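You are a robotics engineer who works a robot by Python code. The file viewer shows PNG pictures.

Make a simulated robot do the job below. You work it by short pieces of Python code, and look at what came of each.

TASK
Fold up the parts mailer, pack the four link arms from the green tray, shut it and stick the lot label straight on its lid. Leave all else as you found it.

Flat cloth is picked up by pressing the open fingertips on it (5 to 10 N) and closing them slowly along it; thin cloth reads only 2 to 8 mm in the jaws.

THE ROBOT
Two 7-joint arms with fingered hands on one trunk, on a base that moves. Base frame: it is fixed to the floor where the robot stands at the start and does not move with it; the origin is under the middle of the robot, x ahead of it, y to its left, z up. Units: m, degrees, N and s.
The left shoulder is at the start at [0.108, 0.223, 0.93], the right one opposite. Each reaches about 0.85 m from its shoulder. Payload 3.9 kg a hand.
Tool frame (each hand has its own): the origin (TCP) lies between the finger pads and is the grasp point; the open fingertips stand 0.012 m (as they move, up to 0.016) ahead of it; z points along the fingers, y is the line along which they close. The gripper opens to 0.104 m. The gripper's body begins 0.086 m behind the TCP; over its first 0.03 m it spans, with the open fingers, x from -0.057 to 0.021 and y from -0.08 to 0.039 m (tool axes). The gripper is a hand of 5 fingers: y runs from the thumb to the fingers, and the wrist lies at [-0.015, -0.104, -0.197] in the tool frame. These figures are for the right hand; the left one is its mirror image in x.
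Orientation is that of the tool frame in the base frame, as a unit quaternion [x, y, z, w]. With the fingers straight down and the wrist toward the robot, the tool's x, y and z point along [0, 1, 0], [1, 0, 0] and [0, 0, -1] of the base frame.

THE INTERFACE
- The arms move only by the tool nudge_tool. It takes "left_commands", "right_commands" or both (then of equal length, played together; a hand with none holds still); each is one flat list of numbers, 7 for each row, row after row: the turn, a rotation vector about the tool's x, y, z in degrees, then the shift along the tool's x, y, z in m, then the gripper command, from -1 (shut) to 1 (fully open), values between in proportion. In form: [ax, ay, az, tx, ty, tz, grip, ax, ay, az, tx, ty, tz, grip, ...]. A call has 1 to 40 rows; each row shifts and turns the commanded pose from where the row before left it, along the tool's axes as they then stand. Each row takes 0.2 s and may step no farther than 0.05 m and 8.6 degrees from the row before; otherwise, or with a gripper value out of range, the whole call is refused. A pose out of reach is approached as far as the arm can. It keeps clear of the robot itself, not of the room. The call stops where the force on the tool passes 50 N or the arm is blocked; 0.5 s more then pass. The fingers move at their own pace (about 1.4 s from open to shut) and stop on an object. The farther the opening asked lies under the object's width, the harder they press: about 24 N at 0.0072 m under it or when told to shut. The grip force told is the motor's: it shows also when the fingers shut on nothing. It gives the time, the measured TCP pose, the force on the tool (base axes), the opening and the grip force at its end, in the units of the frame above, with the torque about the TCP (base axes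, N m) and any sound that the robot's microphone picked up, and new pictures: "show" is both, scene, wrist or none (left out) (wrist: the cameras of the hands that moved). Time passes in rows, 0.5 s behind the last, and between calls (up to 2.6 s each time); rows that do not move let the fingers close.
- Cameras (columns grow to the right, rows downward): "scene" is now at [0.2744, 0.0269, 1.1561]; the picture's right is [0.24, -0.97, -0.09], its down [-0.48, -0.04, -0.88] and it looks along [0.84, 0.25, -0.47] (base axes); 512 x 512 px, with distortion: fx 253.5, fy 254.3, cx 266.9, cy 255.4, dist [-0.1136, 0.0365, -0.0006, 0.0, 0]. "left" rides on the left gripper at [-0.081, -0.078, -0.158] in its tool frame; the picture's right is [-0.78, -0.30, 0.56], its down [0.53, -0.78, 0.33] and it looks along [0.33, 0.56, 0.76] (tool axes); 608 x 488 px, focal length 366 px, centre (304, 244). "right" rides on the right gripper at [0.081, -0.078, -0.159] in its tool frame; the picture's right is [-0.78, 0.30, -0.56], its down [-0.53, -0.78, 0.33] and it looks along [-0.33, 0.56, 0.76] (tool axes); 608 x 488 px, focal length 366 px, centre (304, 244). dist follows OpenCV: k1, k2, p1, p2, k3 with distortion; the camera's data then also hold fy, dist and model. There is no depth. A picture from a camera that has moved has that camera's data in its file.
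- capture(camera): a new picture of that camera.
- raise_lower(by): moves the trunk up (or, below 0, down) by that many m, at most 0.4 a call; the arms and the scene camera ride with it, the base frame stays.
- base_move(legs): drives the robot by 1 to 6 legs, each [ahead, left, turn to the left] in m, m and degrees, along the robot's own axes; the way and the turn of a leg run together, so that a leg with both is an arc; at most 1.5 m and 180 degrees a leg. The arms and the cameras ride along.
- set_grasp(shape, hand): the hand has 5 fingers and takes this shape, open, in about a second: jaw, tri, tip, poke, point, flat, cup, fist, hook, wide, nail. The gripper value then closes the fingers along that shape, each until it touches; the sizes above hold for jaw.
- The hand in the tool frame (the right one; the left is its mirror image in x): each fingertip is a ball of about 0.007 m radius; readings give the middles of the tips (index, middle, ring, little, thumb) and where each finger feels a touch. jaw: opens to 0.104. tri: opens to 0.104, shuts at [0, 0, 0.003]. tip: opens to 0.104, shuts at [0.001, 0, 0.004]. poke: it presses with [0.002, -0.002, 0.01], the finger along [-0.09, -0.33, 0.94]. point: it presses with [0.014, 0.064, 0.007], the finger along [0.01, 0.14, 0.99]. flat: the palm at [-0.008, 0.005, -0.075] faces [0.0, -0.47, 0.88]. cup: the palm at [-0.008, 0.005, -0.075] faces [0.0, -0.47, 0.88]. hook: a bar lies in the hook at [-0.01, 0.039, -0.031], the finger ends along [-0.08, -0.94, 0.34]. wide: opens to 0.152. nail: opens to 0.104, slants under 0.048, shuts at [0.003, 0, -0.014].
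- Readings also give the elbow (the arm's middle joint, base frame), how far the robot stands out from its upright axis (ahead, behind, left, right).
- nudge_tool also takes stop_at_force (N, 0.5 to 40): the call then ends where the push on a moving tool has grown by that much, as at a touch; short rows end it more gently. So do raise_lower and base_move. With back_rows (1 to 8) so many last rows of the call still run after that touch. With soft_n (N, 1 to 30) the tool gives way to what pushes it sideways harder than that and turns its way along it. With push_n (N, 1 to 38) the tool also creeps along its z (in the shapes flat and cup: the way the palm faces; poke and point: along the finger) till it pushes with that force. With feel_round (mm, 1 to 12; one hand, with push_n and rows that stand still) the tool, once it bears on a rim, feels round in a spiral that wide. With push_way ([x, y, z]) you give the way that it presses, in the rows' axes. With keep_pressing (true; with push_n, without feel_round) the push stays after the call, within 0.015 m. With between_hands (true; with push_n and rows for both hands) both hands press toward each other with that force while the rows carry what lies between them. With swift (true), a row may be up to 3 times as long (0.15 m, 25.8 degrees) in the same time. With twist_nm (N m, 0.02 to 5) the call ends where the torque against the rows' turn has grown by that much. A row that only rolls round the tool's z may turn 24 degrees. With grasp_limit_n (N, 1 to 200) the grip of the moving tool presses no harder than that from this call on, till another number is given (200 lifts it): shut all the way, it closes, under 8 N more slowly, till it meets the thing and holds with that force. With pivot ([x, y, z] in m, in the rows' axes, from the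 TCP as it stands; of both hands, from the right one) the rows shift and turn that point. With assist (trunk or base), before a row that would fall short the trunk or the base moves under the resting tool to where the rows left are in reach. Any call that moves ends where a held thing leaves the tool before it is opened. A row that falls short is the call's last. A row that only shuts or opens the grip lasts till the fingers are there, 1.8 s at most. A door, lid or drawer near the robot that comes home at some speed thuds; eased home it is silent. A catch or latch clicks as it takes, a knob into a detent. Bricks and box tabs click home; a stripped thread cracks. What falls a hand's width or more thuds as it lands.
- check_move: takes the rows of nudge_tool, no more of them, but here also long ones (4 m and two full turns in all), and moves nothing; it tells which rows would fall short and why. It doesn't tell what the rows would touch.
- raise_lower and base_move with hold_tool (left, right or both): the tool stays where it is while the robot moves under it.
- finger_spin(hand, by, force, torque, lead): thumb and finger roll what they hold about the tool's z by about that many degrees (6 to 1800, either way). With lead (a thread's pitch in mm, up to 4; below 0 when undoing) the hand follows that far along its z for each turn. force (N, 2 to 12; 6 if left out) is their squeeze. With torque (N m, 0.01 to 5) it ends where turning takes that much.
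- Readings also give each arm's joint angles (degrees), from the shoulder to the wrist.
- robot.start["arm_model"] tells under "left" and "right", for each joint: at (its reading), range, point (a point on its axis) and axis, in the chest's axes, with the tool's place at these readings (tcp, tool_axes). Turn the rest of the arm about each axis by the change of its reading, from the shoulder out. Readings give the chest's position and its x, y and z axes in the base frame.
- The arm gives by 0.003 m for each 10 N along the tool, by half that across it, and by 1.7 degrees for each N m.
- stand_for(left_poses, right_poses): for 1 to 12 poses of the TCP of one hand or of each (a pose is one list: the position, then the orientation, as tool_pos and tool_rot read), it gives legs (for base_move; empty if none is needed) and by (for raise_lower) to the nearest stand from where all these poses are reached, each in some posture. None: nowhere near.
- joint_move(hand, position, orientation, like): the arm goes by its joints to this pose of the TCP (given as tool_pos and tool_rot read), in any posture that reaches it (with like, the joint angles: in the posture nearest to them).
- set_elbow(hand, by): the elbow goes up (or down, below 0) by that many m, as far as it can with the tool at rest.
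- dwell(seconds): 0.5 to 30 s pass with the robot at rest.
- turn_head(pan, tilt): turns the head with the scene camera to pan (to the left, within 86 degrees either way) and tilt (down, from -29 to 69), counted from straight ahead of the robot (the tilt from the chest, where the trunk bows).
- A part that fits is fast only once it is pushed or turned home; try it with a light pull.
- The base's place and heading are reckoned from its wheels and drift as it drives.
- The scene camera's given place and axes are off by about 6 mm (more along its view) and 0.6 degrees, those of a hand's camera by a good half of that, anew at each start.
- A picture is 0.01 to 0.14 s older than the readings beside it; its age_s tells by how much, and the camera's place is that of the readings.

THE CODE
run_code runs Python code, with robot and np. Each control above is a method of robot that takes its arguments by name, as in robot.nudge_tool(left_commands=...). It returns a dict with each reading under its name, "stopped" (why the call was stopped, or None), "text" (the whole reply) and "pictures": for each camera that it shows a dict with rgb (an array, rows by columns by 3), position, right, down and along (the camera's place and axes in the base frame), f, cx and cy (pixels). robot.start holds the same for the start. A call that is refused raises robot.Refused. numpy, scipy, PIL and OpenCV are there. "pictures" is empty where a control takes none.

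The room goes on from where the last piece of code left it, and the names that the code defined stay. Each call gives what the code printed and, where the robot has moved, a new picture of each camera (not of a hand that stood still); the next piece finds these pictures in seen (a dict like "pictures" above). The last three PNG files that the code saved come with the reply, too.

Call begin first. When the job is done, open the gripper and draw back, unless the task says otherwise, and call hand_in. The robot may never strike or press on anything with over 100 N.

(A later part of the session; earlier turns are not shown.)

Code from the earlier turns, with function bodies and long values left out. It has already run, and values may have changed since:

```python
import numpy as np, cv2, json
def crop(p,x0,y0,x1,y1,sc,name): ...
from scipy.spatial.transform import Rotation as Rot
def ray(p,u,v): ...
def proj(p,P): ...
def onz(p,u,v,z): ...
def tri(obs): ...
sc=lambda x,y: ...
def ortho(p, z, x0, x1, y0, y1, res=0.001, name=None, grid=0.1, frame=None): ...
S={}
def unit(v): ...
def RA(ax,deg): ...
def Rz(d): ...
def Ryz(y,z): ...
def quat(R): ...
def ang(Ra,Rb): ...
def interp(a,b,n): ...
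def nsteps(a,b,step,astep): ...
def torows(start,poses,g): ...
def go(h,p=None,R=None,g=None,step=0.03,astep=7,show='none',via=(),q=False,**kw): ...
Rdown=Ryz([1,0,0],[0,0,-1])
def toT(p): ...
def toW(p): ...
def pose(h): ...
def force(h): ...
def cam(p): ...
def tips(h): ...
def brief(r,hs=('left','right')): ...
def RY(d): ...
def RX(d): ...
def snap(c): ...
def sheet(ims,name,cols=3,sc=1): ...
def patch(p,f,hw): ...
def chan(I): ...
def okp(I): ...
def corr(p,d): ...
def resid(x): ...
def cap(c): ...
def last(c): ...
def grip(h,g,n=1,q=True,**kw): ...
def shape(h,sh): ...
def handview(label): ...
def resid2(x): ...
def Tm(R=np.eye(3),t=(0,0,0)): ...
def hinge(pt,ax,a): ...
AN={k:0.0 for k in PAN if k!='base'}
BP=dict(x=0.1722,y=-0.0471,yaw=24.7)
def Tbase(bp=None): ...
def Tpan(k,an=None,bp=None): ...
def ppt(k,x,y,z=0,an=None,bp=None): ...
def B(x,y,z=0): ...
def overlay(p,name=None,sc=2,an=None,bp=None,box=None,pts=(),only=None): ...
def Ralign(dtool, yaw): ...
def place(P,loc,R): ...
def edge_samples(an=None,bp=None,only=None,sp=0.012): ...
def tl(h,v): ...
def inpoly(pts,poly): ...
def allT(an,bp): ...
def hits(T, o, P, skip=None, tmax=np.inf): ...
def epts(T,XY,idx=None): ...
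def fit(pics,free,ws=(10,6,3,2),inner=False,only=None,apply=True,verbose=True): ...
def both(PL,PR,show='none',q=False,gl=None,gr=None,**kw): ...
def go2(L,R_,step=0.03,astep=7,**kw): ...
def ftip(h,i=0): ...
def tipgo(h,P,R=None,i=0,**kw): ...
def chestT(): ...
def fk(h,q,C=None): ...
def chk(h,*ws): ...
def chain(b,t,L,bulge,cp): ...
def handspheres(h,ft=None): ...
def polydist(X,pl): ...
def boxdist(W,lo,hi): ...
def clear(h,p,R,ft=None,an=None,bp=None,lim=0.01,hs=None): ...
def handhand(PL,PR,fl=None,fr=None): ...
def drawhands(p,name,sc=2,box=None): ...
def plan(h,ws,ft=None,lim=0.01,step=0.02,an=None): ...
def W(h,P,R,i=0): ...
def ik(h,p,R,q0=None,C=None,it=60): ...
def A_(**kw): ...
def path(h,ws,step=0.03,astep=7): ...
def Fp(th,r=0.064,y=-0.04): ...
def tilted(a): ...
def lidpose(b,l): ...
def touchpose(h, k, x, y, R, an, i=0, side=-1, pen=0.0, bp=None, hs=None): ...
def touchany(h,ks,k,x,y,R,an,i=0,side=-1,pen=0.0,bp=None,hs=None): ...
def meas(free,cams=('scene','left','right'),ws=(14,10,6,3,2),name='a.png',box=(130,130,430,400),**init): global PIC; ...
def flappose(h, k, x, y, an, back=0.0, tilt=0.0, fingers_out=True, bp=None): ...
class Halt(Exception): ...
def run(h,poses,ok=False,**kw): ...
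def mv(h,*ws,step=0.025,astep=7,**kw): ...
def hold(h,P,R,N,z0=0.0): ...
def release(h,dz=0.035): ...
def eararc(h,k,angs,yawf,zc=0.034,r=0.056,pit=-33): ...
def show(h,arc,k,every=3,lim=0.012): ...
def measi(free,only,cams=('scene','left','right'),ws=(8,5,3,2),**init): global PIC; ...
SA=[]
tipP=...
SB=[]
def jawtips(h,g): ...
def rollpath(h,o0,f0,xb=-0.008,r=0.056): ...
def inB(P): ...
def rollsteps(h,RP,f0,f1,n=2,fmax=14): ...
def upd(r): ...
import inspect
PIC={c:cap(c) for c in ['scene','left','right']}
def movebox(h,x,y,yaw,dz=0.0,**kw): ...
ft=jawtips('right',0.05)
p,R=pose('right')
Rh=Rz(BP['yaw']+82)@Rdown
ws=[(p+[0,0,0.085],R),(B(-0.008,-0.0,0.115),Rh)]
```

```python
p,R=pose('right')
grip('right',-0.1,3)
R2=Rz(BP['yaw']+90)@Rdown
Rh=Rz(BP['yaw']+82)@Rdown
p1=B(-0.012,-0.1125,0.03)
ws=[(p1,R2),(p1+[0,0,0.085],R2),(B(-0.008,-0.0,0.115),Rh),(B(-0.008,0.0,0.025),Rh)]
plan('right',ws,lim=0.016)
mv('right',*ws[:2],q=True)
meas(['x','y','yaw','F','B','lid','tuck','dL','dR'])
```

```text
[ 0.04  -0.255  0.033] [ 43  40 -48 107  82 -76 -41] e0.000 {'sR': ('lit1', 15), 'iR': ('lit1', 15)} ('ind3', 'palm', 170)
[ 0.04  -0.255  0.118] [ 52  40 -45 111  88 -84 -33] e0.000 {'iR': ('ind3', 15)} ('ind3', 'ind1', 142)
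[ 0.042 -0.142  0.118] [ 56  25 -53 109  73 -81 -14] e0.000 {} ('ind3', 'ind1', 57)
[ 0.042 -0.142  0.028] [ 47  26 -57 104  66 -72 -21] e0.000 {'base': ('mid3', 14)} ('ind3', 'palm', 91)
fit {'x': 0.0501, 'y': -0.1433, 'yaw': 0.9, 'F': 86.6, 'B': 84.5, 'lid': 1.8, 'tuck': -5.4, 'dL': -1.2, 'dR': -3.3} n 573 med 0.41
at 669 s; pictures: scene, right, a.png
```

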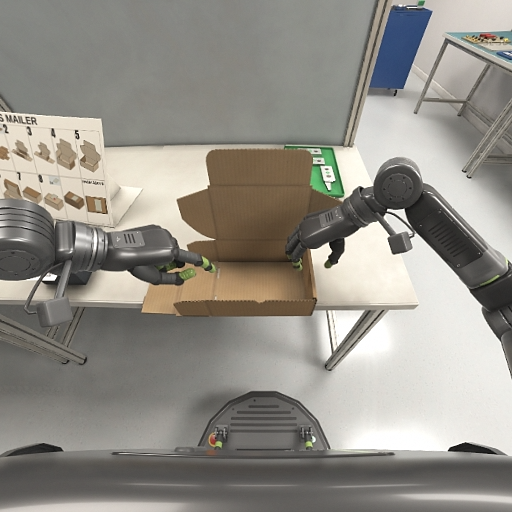

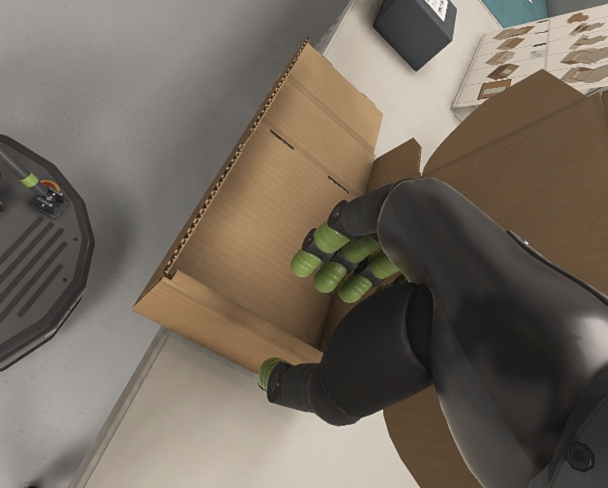

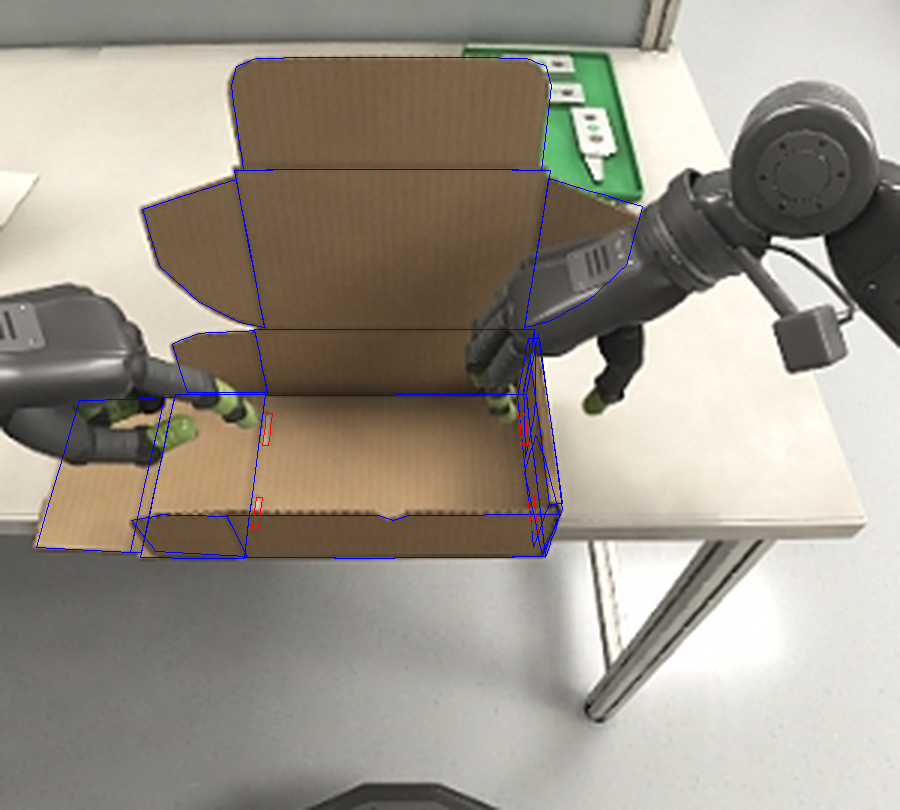

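```python
src=inspect.getsource(handspheres).replace("capsule([-.035,-.104,-.197],[.005,-.104,-.197],.045,.045,'wrist')","capsule([-.045,-.104,-.197],[.015,-.104,-.197],.048,.048,'wrist')")
exec(src)
grip('right',0.05,2)
Rh=Rz(BP['yaw']+80)@Rdown
ws=[(B(-0.008,-0.0,0.115),Rh),(B(-0.008,0.0,0.025),Rh)]
plan('right',ws,lim=0.016)
mv('right',*ws,q=True)
hold('right',B(-0.008,0.0,0),Rh,18)
angs=list(range(-10,136,5))
EFL=eararc('left','eFL',angs,lambda e:-(28+0.56*max(e,0)))
EBL=eararc('left','eBL',angs,lambda e:-(92-0.3*max(0,e-50)))
show('left',EFL,'eFL'); print(); show('left',EBL,'eBL')
```

```text
[ 0.042 -0.143  0.118] [ 55  25 -53 110  71 -81 -12] e0.000 {} ('ind3', 'ind1', 58)
[ 0.042 -0.143  0.028] [ 46  26 -57 105  65 -72 -19] e0.000 {'base': ('ind3', 14)} ('ind3', 'palm', 92)
  >> stopped in row 10 (right hand) the force on the tool changed by as much as was asked; the commanded pose now lies on the row's line, as far along as the tool got
t=677 stop=None
  r p=[ 0.0418 -0.1432  0.0139] F=[-0.9 -1.1 17.7] w=0.0551 ff=0.1 q=[45, 26, -57, 104, 64, -70, -20]
  | left_mean force: [-0.01, 0.14, 0.0]
  | right_mean force: [-0.73, -0.81, 15.1]
  | right_still pressing with: 18
  | right_touch: [[0.0098, 0.0352, 0.0126], [-0.0077, 0.0335, 0.0124], -, -, [0.0039, -0.0405, 0.0106]]
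-10 [-0.09   0.058  0.001] [ 17  82 -87 137 -71 -45 117] 0.0 {'eFL': ('ind3', 0)} ('ind3', 'ind1', 132)
5 [-0.074  0.063  0.002] [ 20  83 -85 134 -72 -38 121] 0.0 {'eFL': ('ind3', 0)} ('ind3', 'ind1', 126)
20 [-0.053  0.068  0.003] [ 24  85 -82 129 -84 -26 136] 0.0 {'eFL': ('ind3', 0)} ('ind3', 'ind1', 118)
35 [-0.033  0.068  0.004] [  30   83  -80  123 -114  -17  167] 0.0 {'eFL': ('ind3', 0)} ('ind3', 'ind1', 107)
50 [-0.013  0.063  0.005] [  93   73 -147  118 -113  -27  172] 0.007 {'eFL': ('ind3', 0)} ('ind3', 'ind1', 95)
65 [0.005 0.054 0.005] [  94   66 -147  115 -114  -28  172] 0.021 {'eFL': ('ind3', 0)} ('ind3', 'ind1', 82)
80 [0.019 0.042 0.006] [  94   60 -147  113 -115  -29  172] 0.034 {'eFL': ('ind3', 0)} ('ind3', 'ind1', 68)
95 [0.03  0.028 0.006] [  94   55 -147  111 -117  -29  172] 0.046 {'eFL': ('ind3', 0)} ('ind3', 'ind1', 53)
110 [0.038 0.012 0.006] [  93   50 -147  110 -119  -30  172] 0.057 {'eFL': ('ind3', 0)} ('ind3', 'ind1', 39)
125 [ 0.041 -0.005  0.006] [  93   45 -147  108 -122  -31  172] 0.067 {'eFL': ('ind3', 0)} ('ind3', 'ind1', 28)
135 [ 0.041 -0.016  0.005] [  93   42 -147  107 -125  -32  172] 0.073 {'eFL': ('ind3', 0)} ('ind3', 'ind1', 24)

-10 [0.165 0.077 0.   ] [  55   32  -50   35  127  -90 -105] 0.0 {'eBL': ('ind2', 0), 'disp': ('wrist', -5), 'card0': ('wrist', -8)} ('ind3', 'ring1', 129)
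5 [0.147 0.08  0.002] [  51   36  -49   45  128  -87 -102] 0.0 {'eBL': ('ind2', -1), 'disp': ('wrist', -7), 'card0': ('wrist', 7)} ('ind3', 'ring1', 123)
20 [0.132 0.079 0.004] [  48   40  -48   52  129  -85 -100] 0.0 {'eBL': ('ind3', 0), 'disp': ('wrist', -6)} ('ind3', 'ring1', 117)
35 [0.118 0.074 0.005] [ 45  42 -48  58 130 -82 -99] 0.0 {'eBL': ('ind3', 0), 'disp': ('wrist', -1)} ('ind3', 'mid1', 107)
50 [0.106 0.066 0.006] [ 43  44 -48  64 130 -79 -97] 0.0 {'eBL': ('ind3', 0), 'disp': ('wrist', 7)} ('ind3', 'mid1', 96)
65 [0.092 0.056 0.007] [ 38  48 -46  73 131 -70 -93] 0.0 {'eBL': ('ind3', 0)} ('ind3', 'mid1', 82)
80 [0.081 0.043 0.008] [ 33  51 -45  82 131 -62 -90] 0.0 {'eBL': ('ind3', 0)} ('ind3', 'mid1', 68)
95 [0.074 0.029 0.008] [ 30  53 -45  88 130 -53 -87] 0.0 {'eBL': ('ind3', 0)} ('ind3', 'mid1', 53)
110 [0.071 0.014 0.008] [ 28  54 -46  94 128 -45 -83] 0.0 {'eBL': ('ind3', 0)} ('ind3', 'mid1', 39)
125 [ 0.072 -0.     0.007] [ 27  55 -47  98 125 -37 -79] 0.0 {'eBL': ('ind3', 0)} ('ind3', 'mid1', 28)
135 [ 0.074 -0.009  0.007] [ 27  55 -49 100 123 -31 -75] 0.0 {'eBL': ('ind3', 0)} ('ind3', 'ring2', 23)
at 677 s; pictures: scene, right
```

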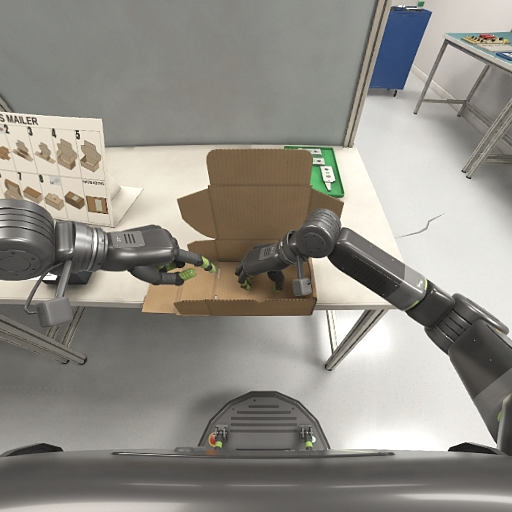

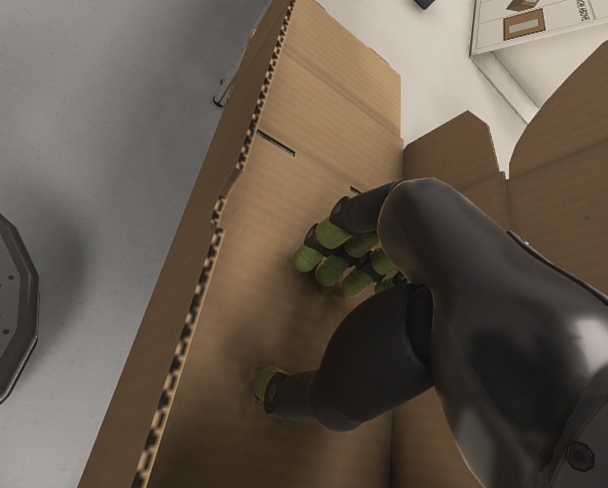

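```python
hs=handspheres('left')
def ev(h,k,e,yaw,pit,q0=None,r=0.056,zc=0.034):
    w=eararc(h,k,[e],lambda e:yaw,pit=pit,r=r,zc=zc)[0][1]
    c=clear(h,*w,an=A_(**{k:e}),lim=0.04); c.pop(k,None)
    q,er,a,_=ik(h,*w,q0)
    m=min(c.items(),key=lambda t:t[1][1]) if c else ('',('',40))
    return w,q,er,m
for k,es,yaws in [('eFL',[-10,45,90,135],[-30,-45,-60,-75,-90,-100]),('eBL',[-10,45,90,135],[-60,-75,-90])]:
  for e in es:
    for pit in (-10,-20):
        print(k,e,pit,[ (yaw,int(q[3]),int(q[5]),int(er*1000),m[0],m[1][1]) for yaw in yaws for w,q,er,m in [ev('left',k,e,yaw,pit)]])
```

```text
eFL -10 -10 [(-30, 144, -34, 16, 'oL', 32), (-45, 140, -20, 0, 'oL', 32), (-60, 131, -21, 0, 'oL', 33), (-75, 123, -36, 0, 'oL', 34), (-90, 114, -54, 0, 'oL', 35), (-100, 108, -65, 0, 'oL', 35)]
eFL -10 -20 [(-30, 144, -35, 0, 'oL', 31), (-45, 136, -11, 0, 'oL', 32), (-60, 127, -11, 0, 'oL', 32), (-75, 117, -32, 0, 'oL', 33), (-90, 108, -53, 0, 'oL', 35), (-100, 101, -65, 0, 'oL', 36)]
eFL 45 -10 [(-30, 141, -41, 0, 'oL', 29), (-45, 133, -27, 0, 'oL', 29), (-60, 124, -30, 0, 'oL', 29), (-75, 113, -45, 0, 'oL', 29), (-90, 103, -61, 0, 'oL', 29), (-100, 96, -72, 0, 'oL', 29)]
eFL 45 -20 [(-30, 139, -32, 0, 'oL', 29), (-45, 130, -11, 0, 'oL', 29), (-60, 120, -18, 0, 'oL', 29), (-75, 109, -40, 0, 'oL', 29), (-90, 97, -60, 0, 'oL', 29), (-100, 89, -73, 0, 'oL', 29)]
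eFL 90 -10 [(-30, 139, -51, 0, 'F', 21), (-45, 132, -37, 0, 'oL', 30), (-60, 122, -36, 0, 'oL', 30), (-75, 112, -47, 0, 'oL', 30), (-90, 100, -62, 0, 'oL', 30), (-100, 93, -72, 0, 'oL', 30)]
eFL 90 -20 [(-30, 138, -39, 0, 'F', 21), (-45, 129, -20, 0, 'oL', 30), (-60, 119, -20, 0, 'oL', 30), (-75, 108, -40, 0, 'oL', 30), (-90, 95, -60, 0, 'oL', 30), (-100, 86, -72, 0, 'oL', 30)]
eFL 135 -10 [(-30, 138, -57, 0, 'F', 1), (-45, 133, -44, 0, 'F', 2), (-60, 126, -39, 0, 'F', 7), (-75, 116, -46, 0, 'F', 22), (-90, 104, -59, 0, 'base', 30), (-100, 97, -68, 0, 'base', 30)]
eFL 135 -20 [(-30, 137, -45, 0, 'F', 1), (-45, 132, -28, 0, 'F', 1), (-60, 123, -22, 0, 'F', 7), (-75, 112, -36, 0, 'F', 22), (-90, 100, -55, 0, 'base', 30), (-100, 91, -67, 0, 'base', 30)]
eBL -10 -10 [(-60, 91, -48, 0, 'table', 27), (-75, 78, -63, 0, 'table', 27), (-90, 61, -78, 0, 'table', 28)]
eBL -10 -20 [(-60, 88, -41, 0, 'sL', 26), (-75, 73, -61, 0, 'table', 27), (-90, 54, -80, 0, 'table', 28)]
eBL 45 -10 [(-60, 106, -42, 0, 'oL', 30), (-75, 93, -57, 0, 'oL', 30), (-90, 80, -72, 0, 'oL', 30)]
eBL 45 -20 [(-60, 103, -32, 0, 'oL', 30), (-75, 89, -53, 0, 'oL', 30), (-90, 74, -72, 0, 'oL', 30)]
eBL 90 -10 [(-60, 113, -41, 0, 'oL', 32), (-75, 101, -52, 0, 'oL', 32), (-90, 89, -67, 0, 'dL', 15)]
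eBL 90 -20 [(-60, 111, -27, 0, 'oL', 32), (-75, 98, -47, 0, 'oL', 32), (-90, 84, -66, 0, 'dL', 28)]
eBL 135 -10 [(-60, 113, -43, 0, 'dL', 24), (-75, 101, -52, 0, 'dL', 1), (-90, 88, -65, 0, 'dL', -13)]
eBL 135 -20 [(-60, 111, -28, 0, 'base', 31), (-75, 98, -45, 0, 'dL', 13), (-90, 84, -63, 0, 'dL', -1)]
at 677 s; pictures: none, as the robot has not moved
```

```python
angs=list(range(-15,136,5))
EFL=eararc('left','eFL',angs,lambda e:-(68+0.16*max(e,0)),pit=-10)
EBL=eararc('left','eBL',angs,lambda e:-(82-0.17*max(e,0)),pit=-17)
show('left',EFL,'eFL',lim=0.025); print(); show('left',EBL,'eBL',lim=0.025)
w=EBL[0][1]
ws=[(np.array([-0.02,0.12,0.17]),Rz(-68)@RY(-14)@Rdown),(np.array([0.10,0.16,0.06]),w[1]),(w[0]+[0.005,0.075,0.02],w[1]),(w[0]+[0.005,0.0,0.0],w[1])]
plan('left',ws,lim=0.025)
```

```text
-15 [-0.07   0.081  0.024] [ 29  86 -60 128 102 -28 -48] 0.0 {'eFL': ('ind2', -1)} ('ind2', 'ind1', 133)
0 [-0.054  0.087  0.025] [ 31  84 -59 125 105 -31 -50] 0.0 {'eFL': ('ind2', -1)} ('ind2', 'ind1', 127)
15 [-0.036  0.088  0.026] [ 32  81 -58 121 107 -36 -53] 0.0 {'eFL': ('ind2', -1)} ('ind2', 'ind1', 120)
30 [-0.019  0.086  0.027] [ 35  77 -57 117 108 -41 -55] 0.0 {'eFL': ('ind2', -1)} ('ind2', 'ind1', 111)
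45 [-0.003  0.08   0.028] [ 37  73 -56 114 108 -45 -56] 0.0 {'eFL': ('ind2', 0)} ('ind2', 'ind1', 100)
60 [0.011 0.069 0.028] [ 40  69 -56 111 107 -49 -56] 0.0 {'eFL': ('ind2', -1)} ('ind2', 'ind1', 86)
75 [0.022 0.057 0.029] [ 42  65 -57 108 106 -52 -57] 0.0 {'eFL': ('ind2', 0)} ('ind2', 'ind1', 72)
90 [0.03  0.042 0.029] [ 44  62 -57 107 105 -54 -57] 0.0 {'eFL': ('ind2', -1)} ('ind2', 'ind1', 56)
105 [0.033 0.027 0.029] [ 45  59 -58 105 104 -56 -57] 0.0 {'eFL': ('ind2', 0)} ('ind2', 'ind1', 42)
120 [0.032 0.012 0.029] [ 46  56 -59 105 104 -57 -57] 0.0 {'eFL': ('ind2', 0)} ('ind2', 'ind1', 29)
135 [ 0.028 -0.002  0.029] [ 47  55 -60 105 103 -58 -57] 0.0 {'eFL': ('ind3', 0)} ('ind2', 'ind1', 22)

-15 [0.162 0.083 0.015] [ 52  44 -52  65 115 -70 -81] 0.0 {'eBL': ('ind2', 0)} ('ind3', 'lit2', 130)
0 [0.145 0.089 0.017] [ 49  47 -52  70 116 -69 -80] 0.0 {'eBL': ('ind2', 0)} ('ind3', 'ring1', 126)
15 [0.125 0.089 0.019] [ 46  52 -51  78 116 -64 -76] 0.0 {'eBL': ('ind2', -1)} ('ind3', 'ring1', 120)
30 [0.107 0.085 0.02 ] [ 43  55 -51  85 116 -59 -72] 0.0 {'eBL': ('ind2', -1)} ('ind3', 'mid1', 111)
45 [0.091 0.078 0.021] [ 40  58 -51  92 114 -54 -67] 0.0 {'eBL': ('ind2', 0)} ('ind3', 'mid1', 100)
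60 [0.078 0.068 0.022] [ 38  61 -51  98 112 -48 -62] 0.0 {'eBL': ('ind3', 0)} ('ind3', 'mid1', 87)
75 [0.067 0.054 0.023] [ 37  62 -53 103 108 -43 -56] 0.0 {'eBL': ('ind3', 0)} ('ind3', 'mid1', 73)
90 [0.061 0.04  0.024] [ 37  63 -55 107 103 -39 -49] 0.0 {'eBL': ('ind3', 0)} ('ind3', 'mid1', 58)
105 [0.058 0.024 0.024] [ 38  62 -57 110  96 -35 -40] 0.0 {'eBL': ('ind3', 0)} ('ind3', 'mid1', 44)
120 [0.059 0.009 0.023] [ 39  61 -58 112  87 -33 -30] 0.0 {'eBL': ('ind3', 0)} ('ind3', 'mid1', 31)
135 [ 0.064 -0.004  0.023] [ 39  59 -59 113  79 -33 -21] 0.0 {'eBL': ('ind3', 0)} ('ind3', 'ring1', 22)
[-0.02  0.12  0.17] [ 44  91 -47 122 128 -49 -54] e0.000 {} ('ind3', 'palm', 185)
[0.1  0.16 0.06] [ 48  61 -50  78 124 -73 -82] e0.000 {} ('ind3', 'mid1', 182)
[0.167 0.158 0.035] [ 56  47 -53  54 120 -79 -88] e0.000 {} ('ind3', 'ring1', 197)
[0.167 0.083 0.015] [ 53  43 -55  63 117 -70 -82] e0.000 {'eBL': ('th3', 20)} ('ind3', 'lit2', 132)
at 677 s; pictures: none, as the robot has not moved
```

```python
w=EBL[0][1]
ws=[(np.array([-0.02,0.12,0.17]),Rz(-68)@RY(-14)@Rdown),(np.array([0.10,0.15,0.07]),w[1]),(w[0]+[0.003,0.06,0.02],w[1]),(w[0]+[0.003,0.0,0.0],w[1])]
chk('left',*ws)
mv('left',*ws,q=True)
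p=cap('left'); overlay(p,'b.png',1.5)
for i in range(1,len(EBL),6):
    ch=EBL[i:i+6]
    run('left',[w for e,w in ch],q=True)
    print(ch[-1][0],force('left').round(1),S.get('left_touch') if 'left_touch' in S['text'] else None,force('right').round(1))
measi(['eBL','B'],['eBL','B','lid','dL','base'],eBL=135)
```

```text
every row is in reach
15 [-0.1 -1.  -0.3] [[-0.0204, 0.056, -0.0307], None, None, None, None] [-0.4 -2.  18.6]
45 [1.4 0.5 0.3] [[-0.0189, 0.0667, 0.0062], None, None, None, None] [-2.1 -1.5 17.8]
75 [ 0.4  0.7 -0.1] [[-0.0189, 0.0689, 0.0049], None, None, None, None] [-1.5 -0.7 18. ]
105 [-0.7  0.8 -0.5] [[-0.0189, 0.0679, 0.005], None, None, None, None] [-0.2 -0.5 18.3]
135 [-0.7  1.  -0.1] [[-0.0118, 0.0688, 0.0051], None, None, None, None] [ 0.5  1.8 17.9]
fit {'eBL': 128.9, 'B': 84.5} n 346 med 1.25
at 690 s; pictures: scene, left, b.png, a.png
```

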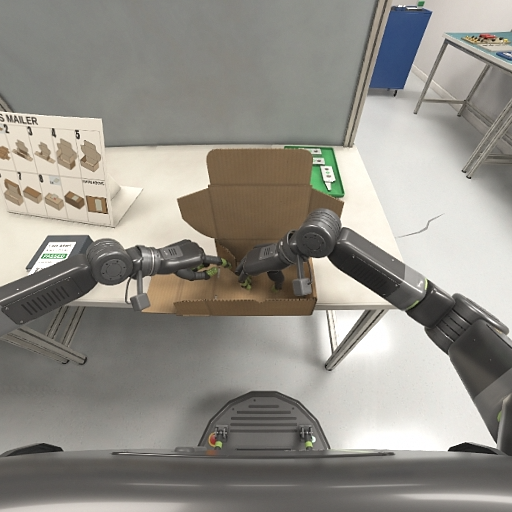

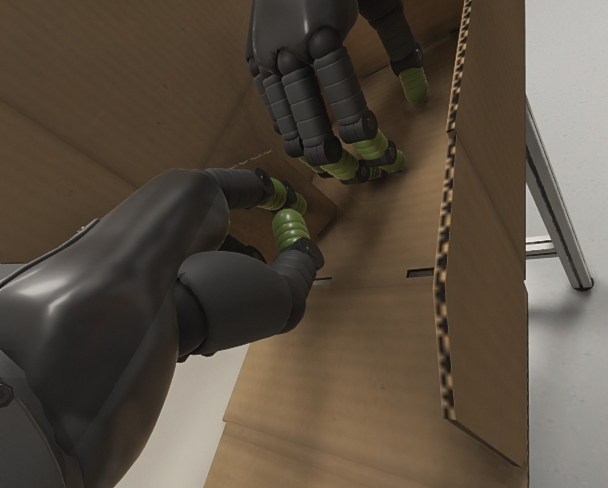

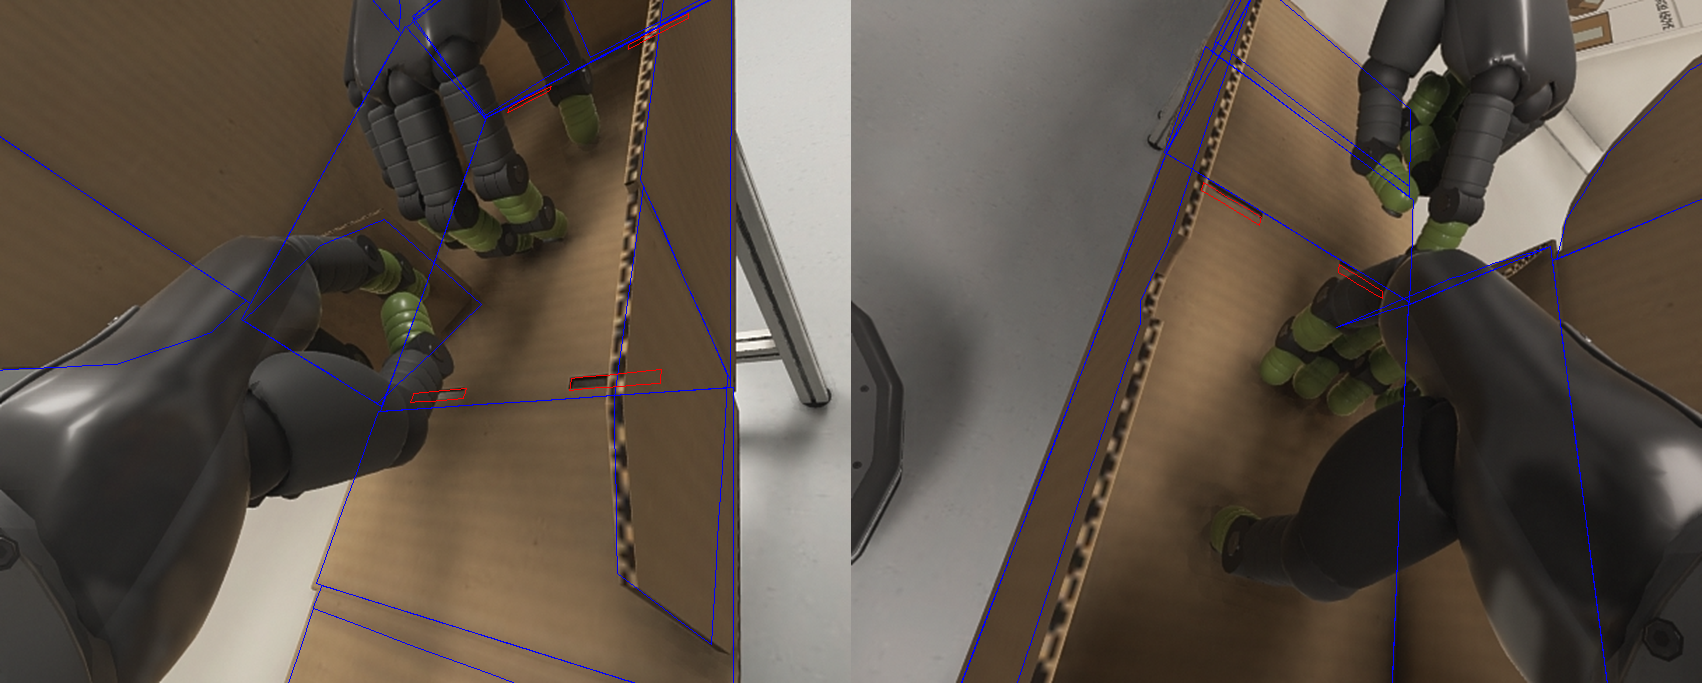

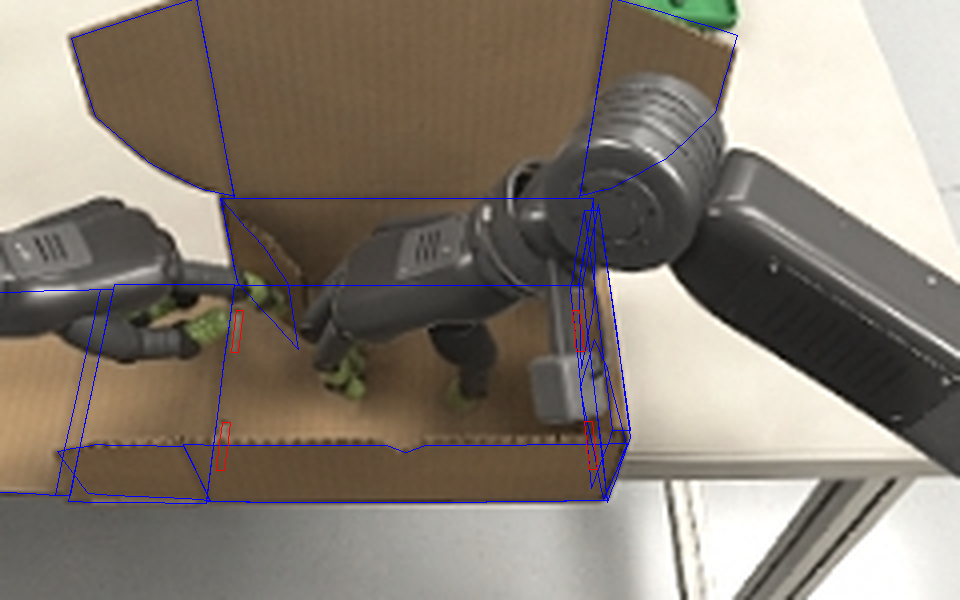

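```python
bk=[w for e,w in EBL if 60<=e<=130][::-1]
run('left',bk,q=True)
measi(['eBL','B','F','eFL'],['eBL','B','lid','dL','base','F','eFL'],eBL=95)
```

```text
fit {'eBL': 90.1, 'B': 83.1, 'F': 88.1, 'eFL': -0.3} n 641 med 0.75
at 694 s; pictures: scene, left, b.png, a.png
```

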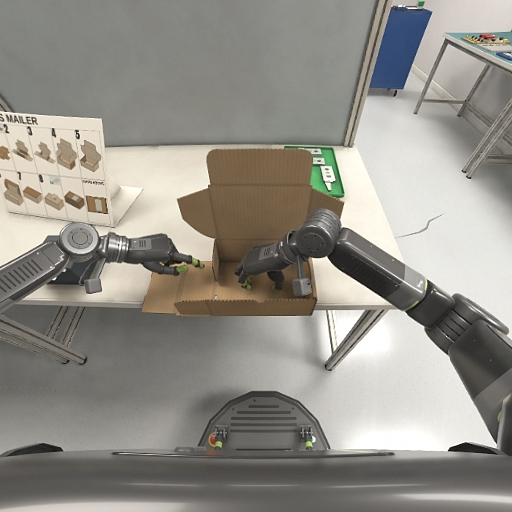

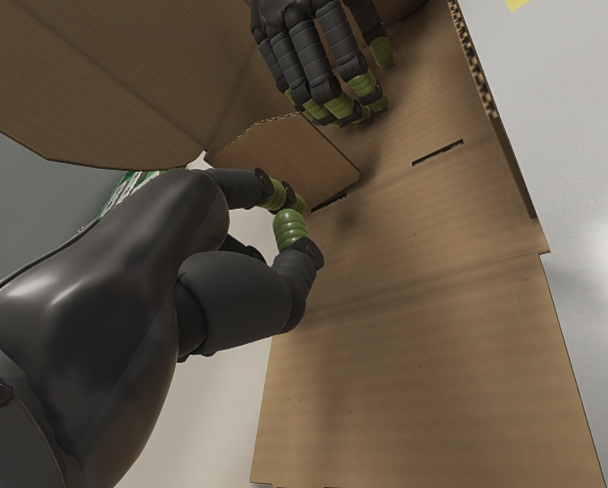

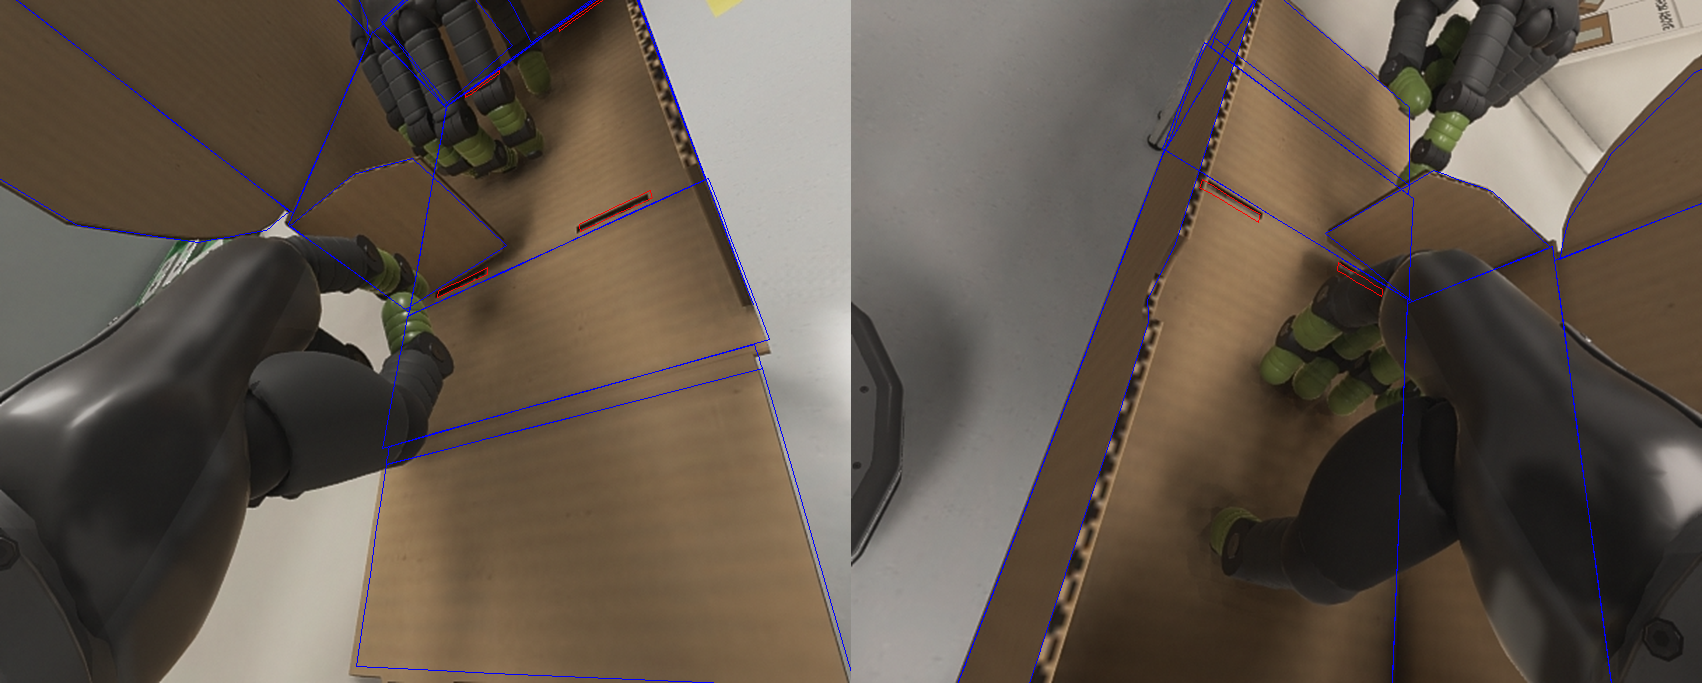

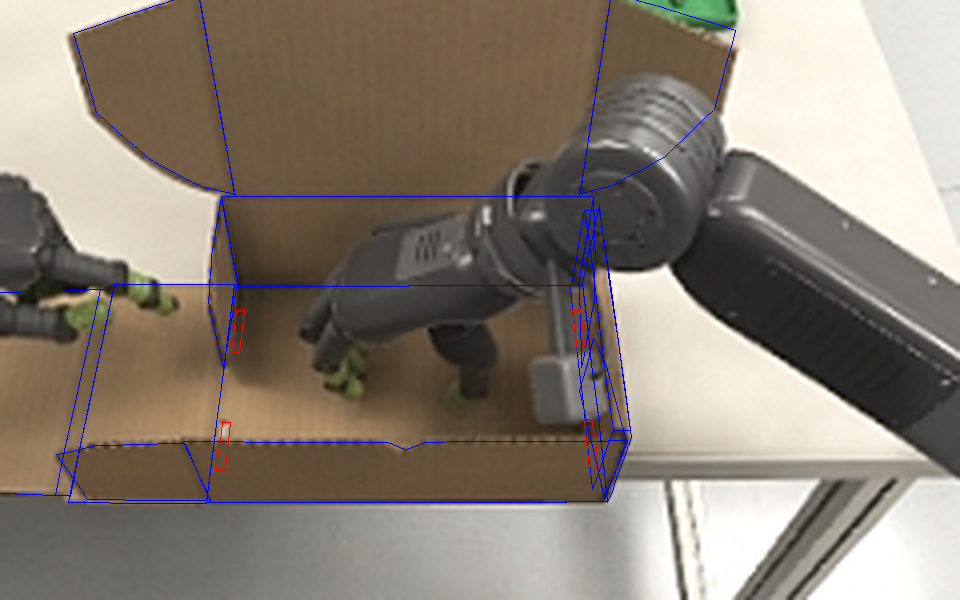

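```python
AN['B']=84;AN['F']=87
angs=list(range(-15,138,5))
EFL=eararc('left','eFL',angs,lambda e:-(68+0.16*max(e,0)),pit=-10)
w=EFL[0][1]; p,R=pose('left')
ws=[(p+[0,0.065,0.03],R),(w[0]+[0.0,0.06,0.03],w[1]),(w[0]+[-0.003,0.0,0.0],w[1])]
plan('left',ws,lim=0.025)
```

```text
[0.077 0.132 0.051] [ 40  68 -50  94 123 -55 -71] e0.000 {} ('ind3', 'mid1', 150)
[-0.069  0.141  0.055] [ 26  97 -55 124 130 -32 -73] e0.000 {} ('ind3', 'ind1', 185)
[-0.072  0.081  0.025] [ 23  86 -54 129 102 -28 -48] e0.000 {'eFL': ('ind2', 16)} ('ind2', 'ind1', 136)
at 694 s; pictures: none, as the robot has not moved
```

```python
chk('left',*ws)
mv('left',*ws,q=True)
for i in range(1,len(EFL),6):
    ch=EFL[i:i+6]
    run('left',[w for e,w in ch],q=True)
    print(ch[-1][0],force('left').round(1),S.get('left_touch') if 'left_touch' in S['text'] else None,force('right').round(1))
measi(['eFL','F'],['eBL','B','lid','dL','base','F','eFL'],eFL=132)
```

```text
every row is in reach
15 [-0.9  0.2 -0.3] [[-0.0098, 0.0685, 0.0025], None, None, None, None] [-0.1  1.1 18.5]
45 [-1.5  0.8  0.6] [[-0.0102, 0.0683, 0.0058], None, None, None, None] [ 0.8 -0.4 19.2]
75 [-0.5  1.4 -1. ] [[-0.01, 0.0695, 0.004], None, None, None, None] [-0.2  0.5 16.9]
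105 [-0.2  1.9  0.1] [[-0.0194, 0.0685, 0.0054], None, None, None, None] [ 0.   0.6 18.3]
135 [ 0.6  0.6 -0.6] [[-0.0184, 0.0679, 0.0045], None, None, None, None] [-0.2  0.2 17.6]
fit {'eFL': 135.8, 'F': 89.2} n 617 med 1.0
at 706 s; pictures: scene, left, b.png, a.png
```

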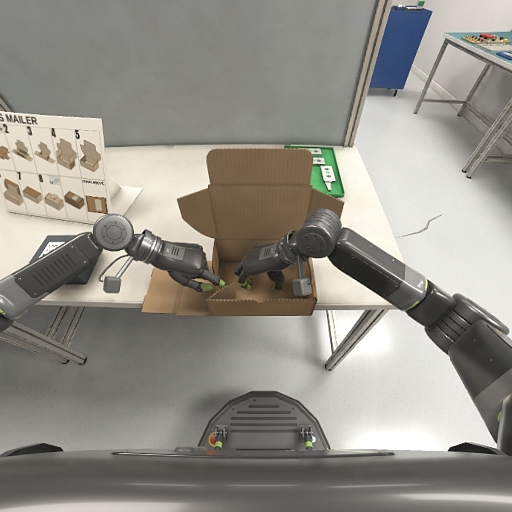

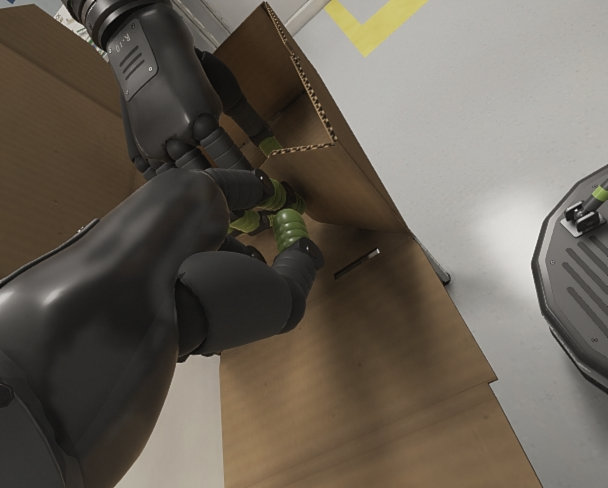

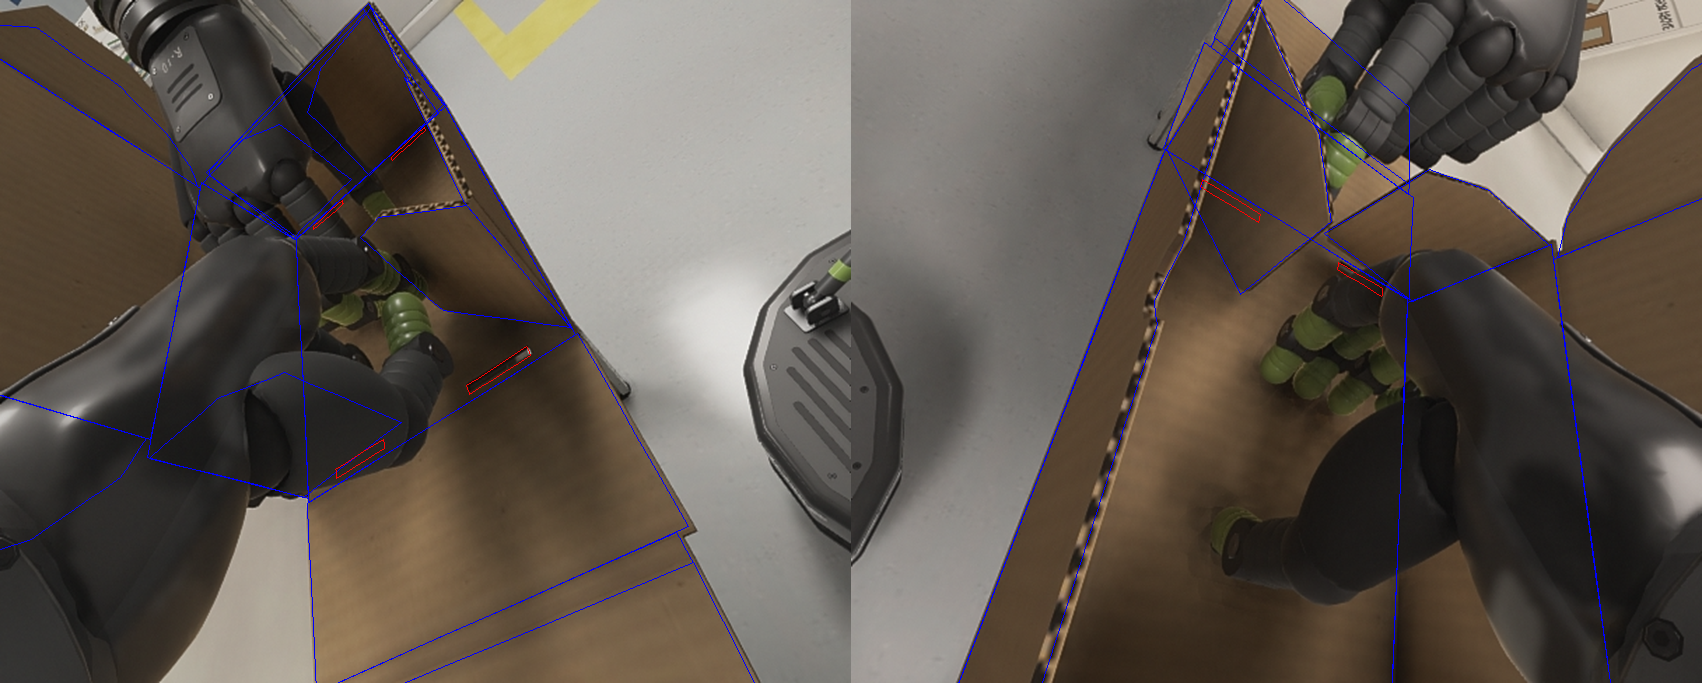

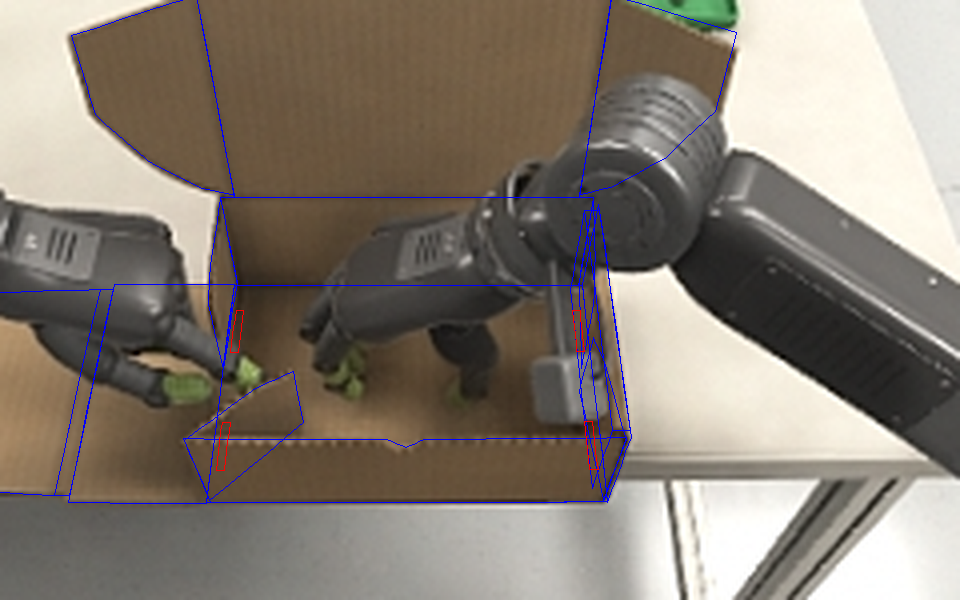

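```python
bk=[w for e,w in EFL if 55<=e<=130][::-1]
run('left',bk,q=True)
measi(['eBL','eFL','B','F'],['eBL','B','lid','dL','base','F','eFL'],eFL=93)
def yp(R):
    M=R@Rdown.T; e=Rot.from_matrix(M).as_euler('ZYX',degrees=True); return e.round(0)
print([(e,yp(w[1])) for e,w in SA]); print([(e,yp(w[1])) for e,w in SB])
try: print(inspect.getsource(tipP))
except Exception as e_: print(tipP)
```

```text
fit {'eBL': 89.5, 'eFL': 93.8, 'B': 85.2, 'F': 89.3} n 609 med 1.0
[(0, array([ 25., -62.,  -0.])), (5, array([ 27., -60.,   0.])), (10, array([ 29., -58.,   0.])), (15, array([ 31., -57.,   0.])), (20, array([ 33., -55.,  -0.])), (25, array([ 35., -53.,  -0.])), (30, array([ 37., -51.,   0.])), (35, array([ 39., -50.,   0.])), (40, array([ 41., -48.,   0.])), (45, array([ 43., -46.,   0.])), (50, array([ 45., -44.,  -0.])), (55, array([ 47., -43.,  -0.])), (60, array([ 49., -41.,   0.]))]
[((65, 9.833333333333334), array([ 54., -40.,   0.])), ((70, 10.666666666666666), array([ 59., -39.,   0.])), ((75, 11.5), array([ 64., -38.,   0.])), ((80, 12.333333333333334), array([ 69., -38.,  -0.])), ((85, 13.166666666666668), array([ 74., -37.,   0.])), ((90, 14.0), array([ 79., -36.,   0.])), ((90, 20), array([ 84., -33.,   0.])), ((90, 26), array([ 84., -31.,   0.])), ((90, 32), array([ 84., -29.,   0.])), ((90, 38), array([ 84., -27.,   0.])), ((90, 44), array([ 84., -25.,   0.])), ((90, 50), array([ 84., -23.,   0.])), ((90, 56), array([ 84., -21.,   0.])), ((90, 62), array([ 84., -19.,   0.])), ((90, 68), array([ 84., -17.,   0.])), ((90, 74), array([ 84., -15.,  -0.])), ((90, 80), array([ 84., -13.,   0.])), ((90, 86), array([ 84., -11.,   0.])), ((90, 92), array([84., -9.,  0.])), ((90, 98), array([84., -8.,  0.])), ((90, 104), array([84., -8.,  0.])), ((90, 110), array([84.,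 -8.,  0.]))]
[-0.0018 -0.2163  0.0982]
at 709 s; pictures: scene, left, b.png, a.png
```

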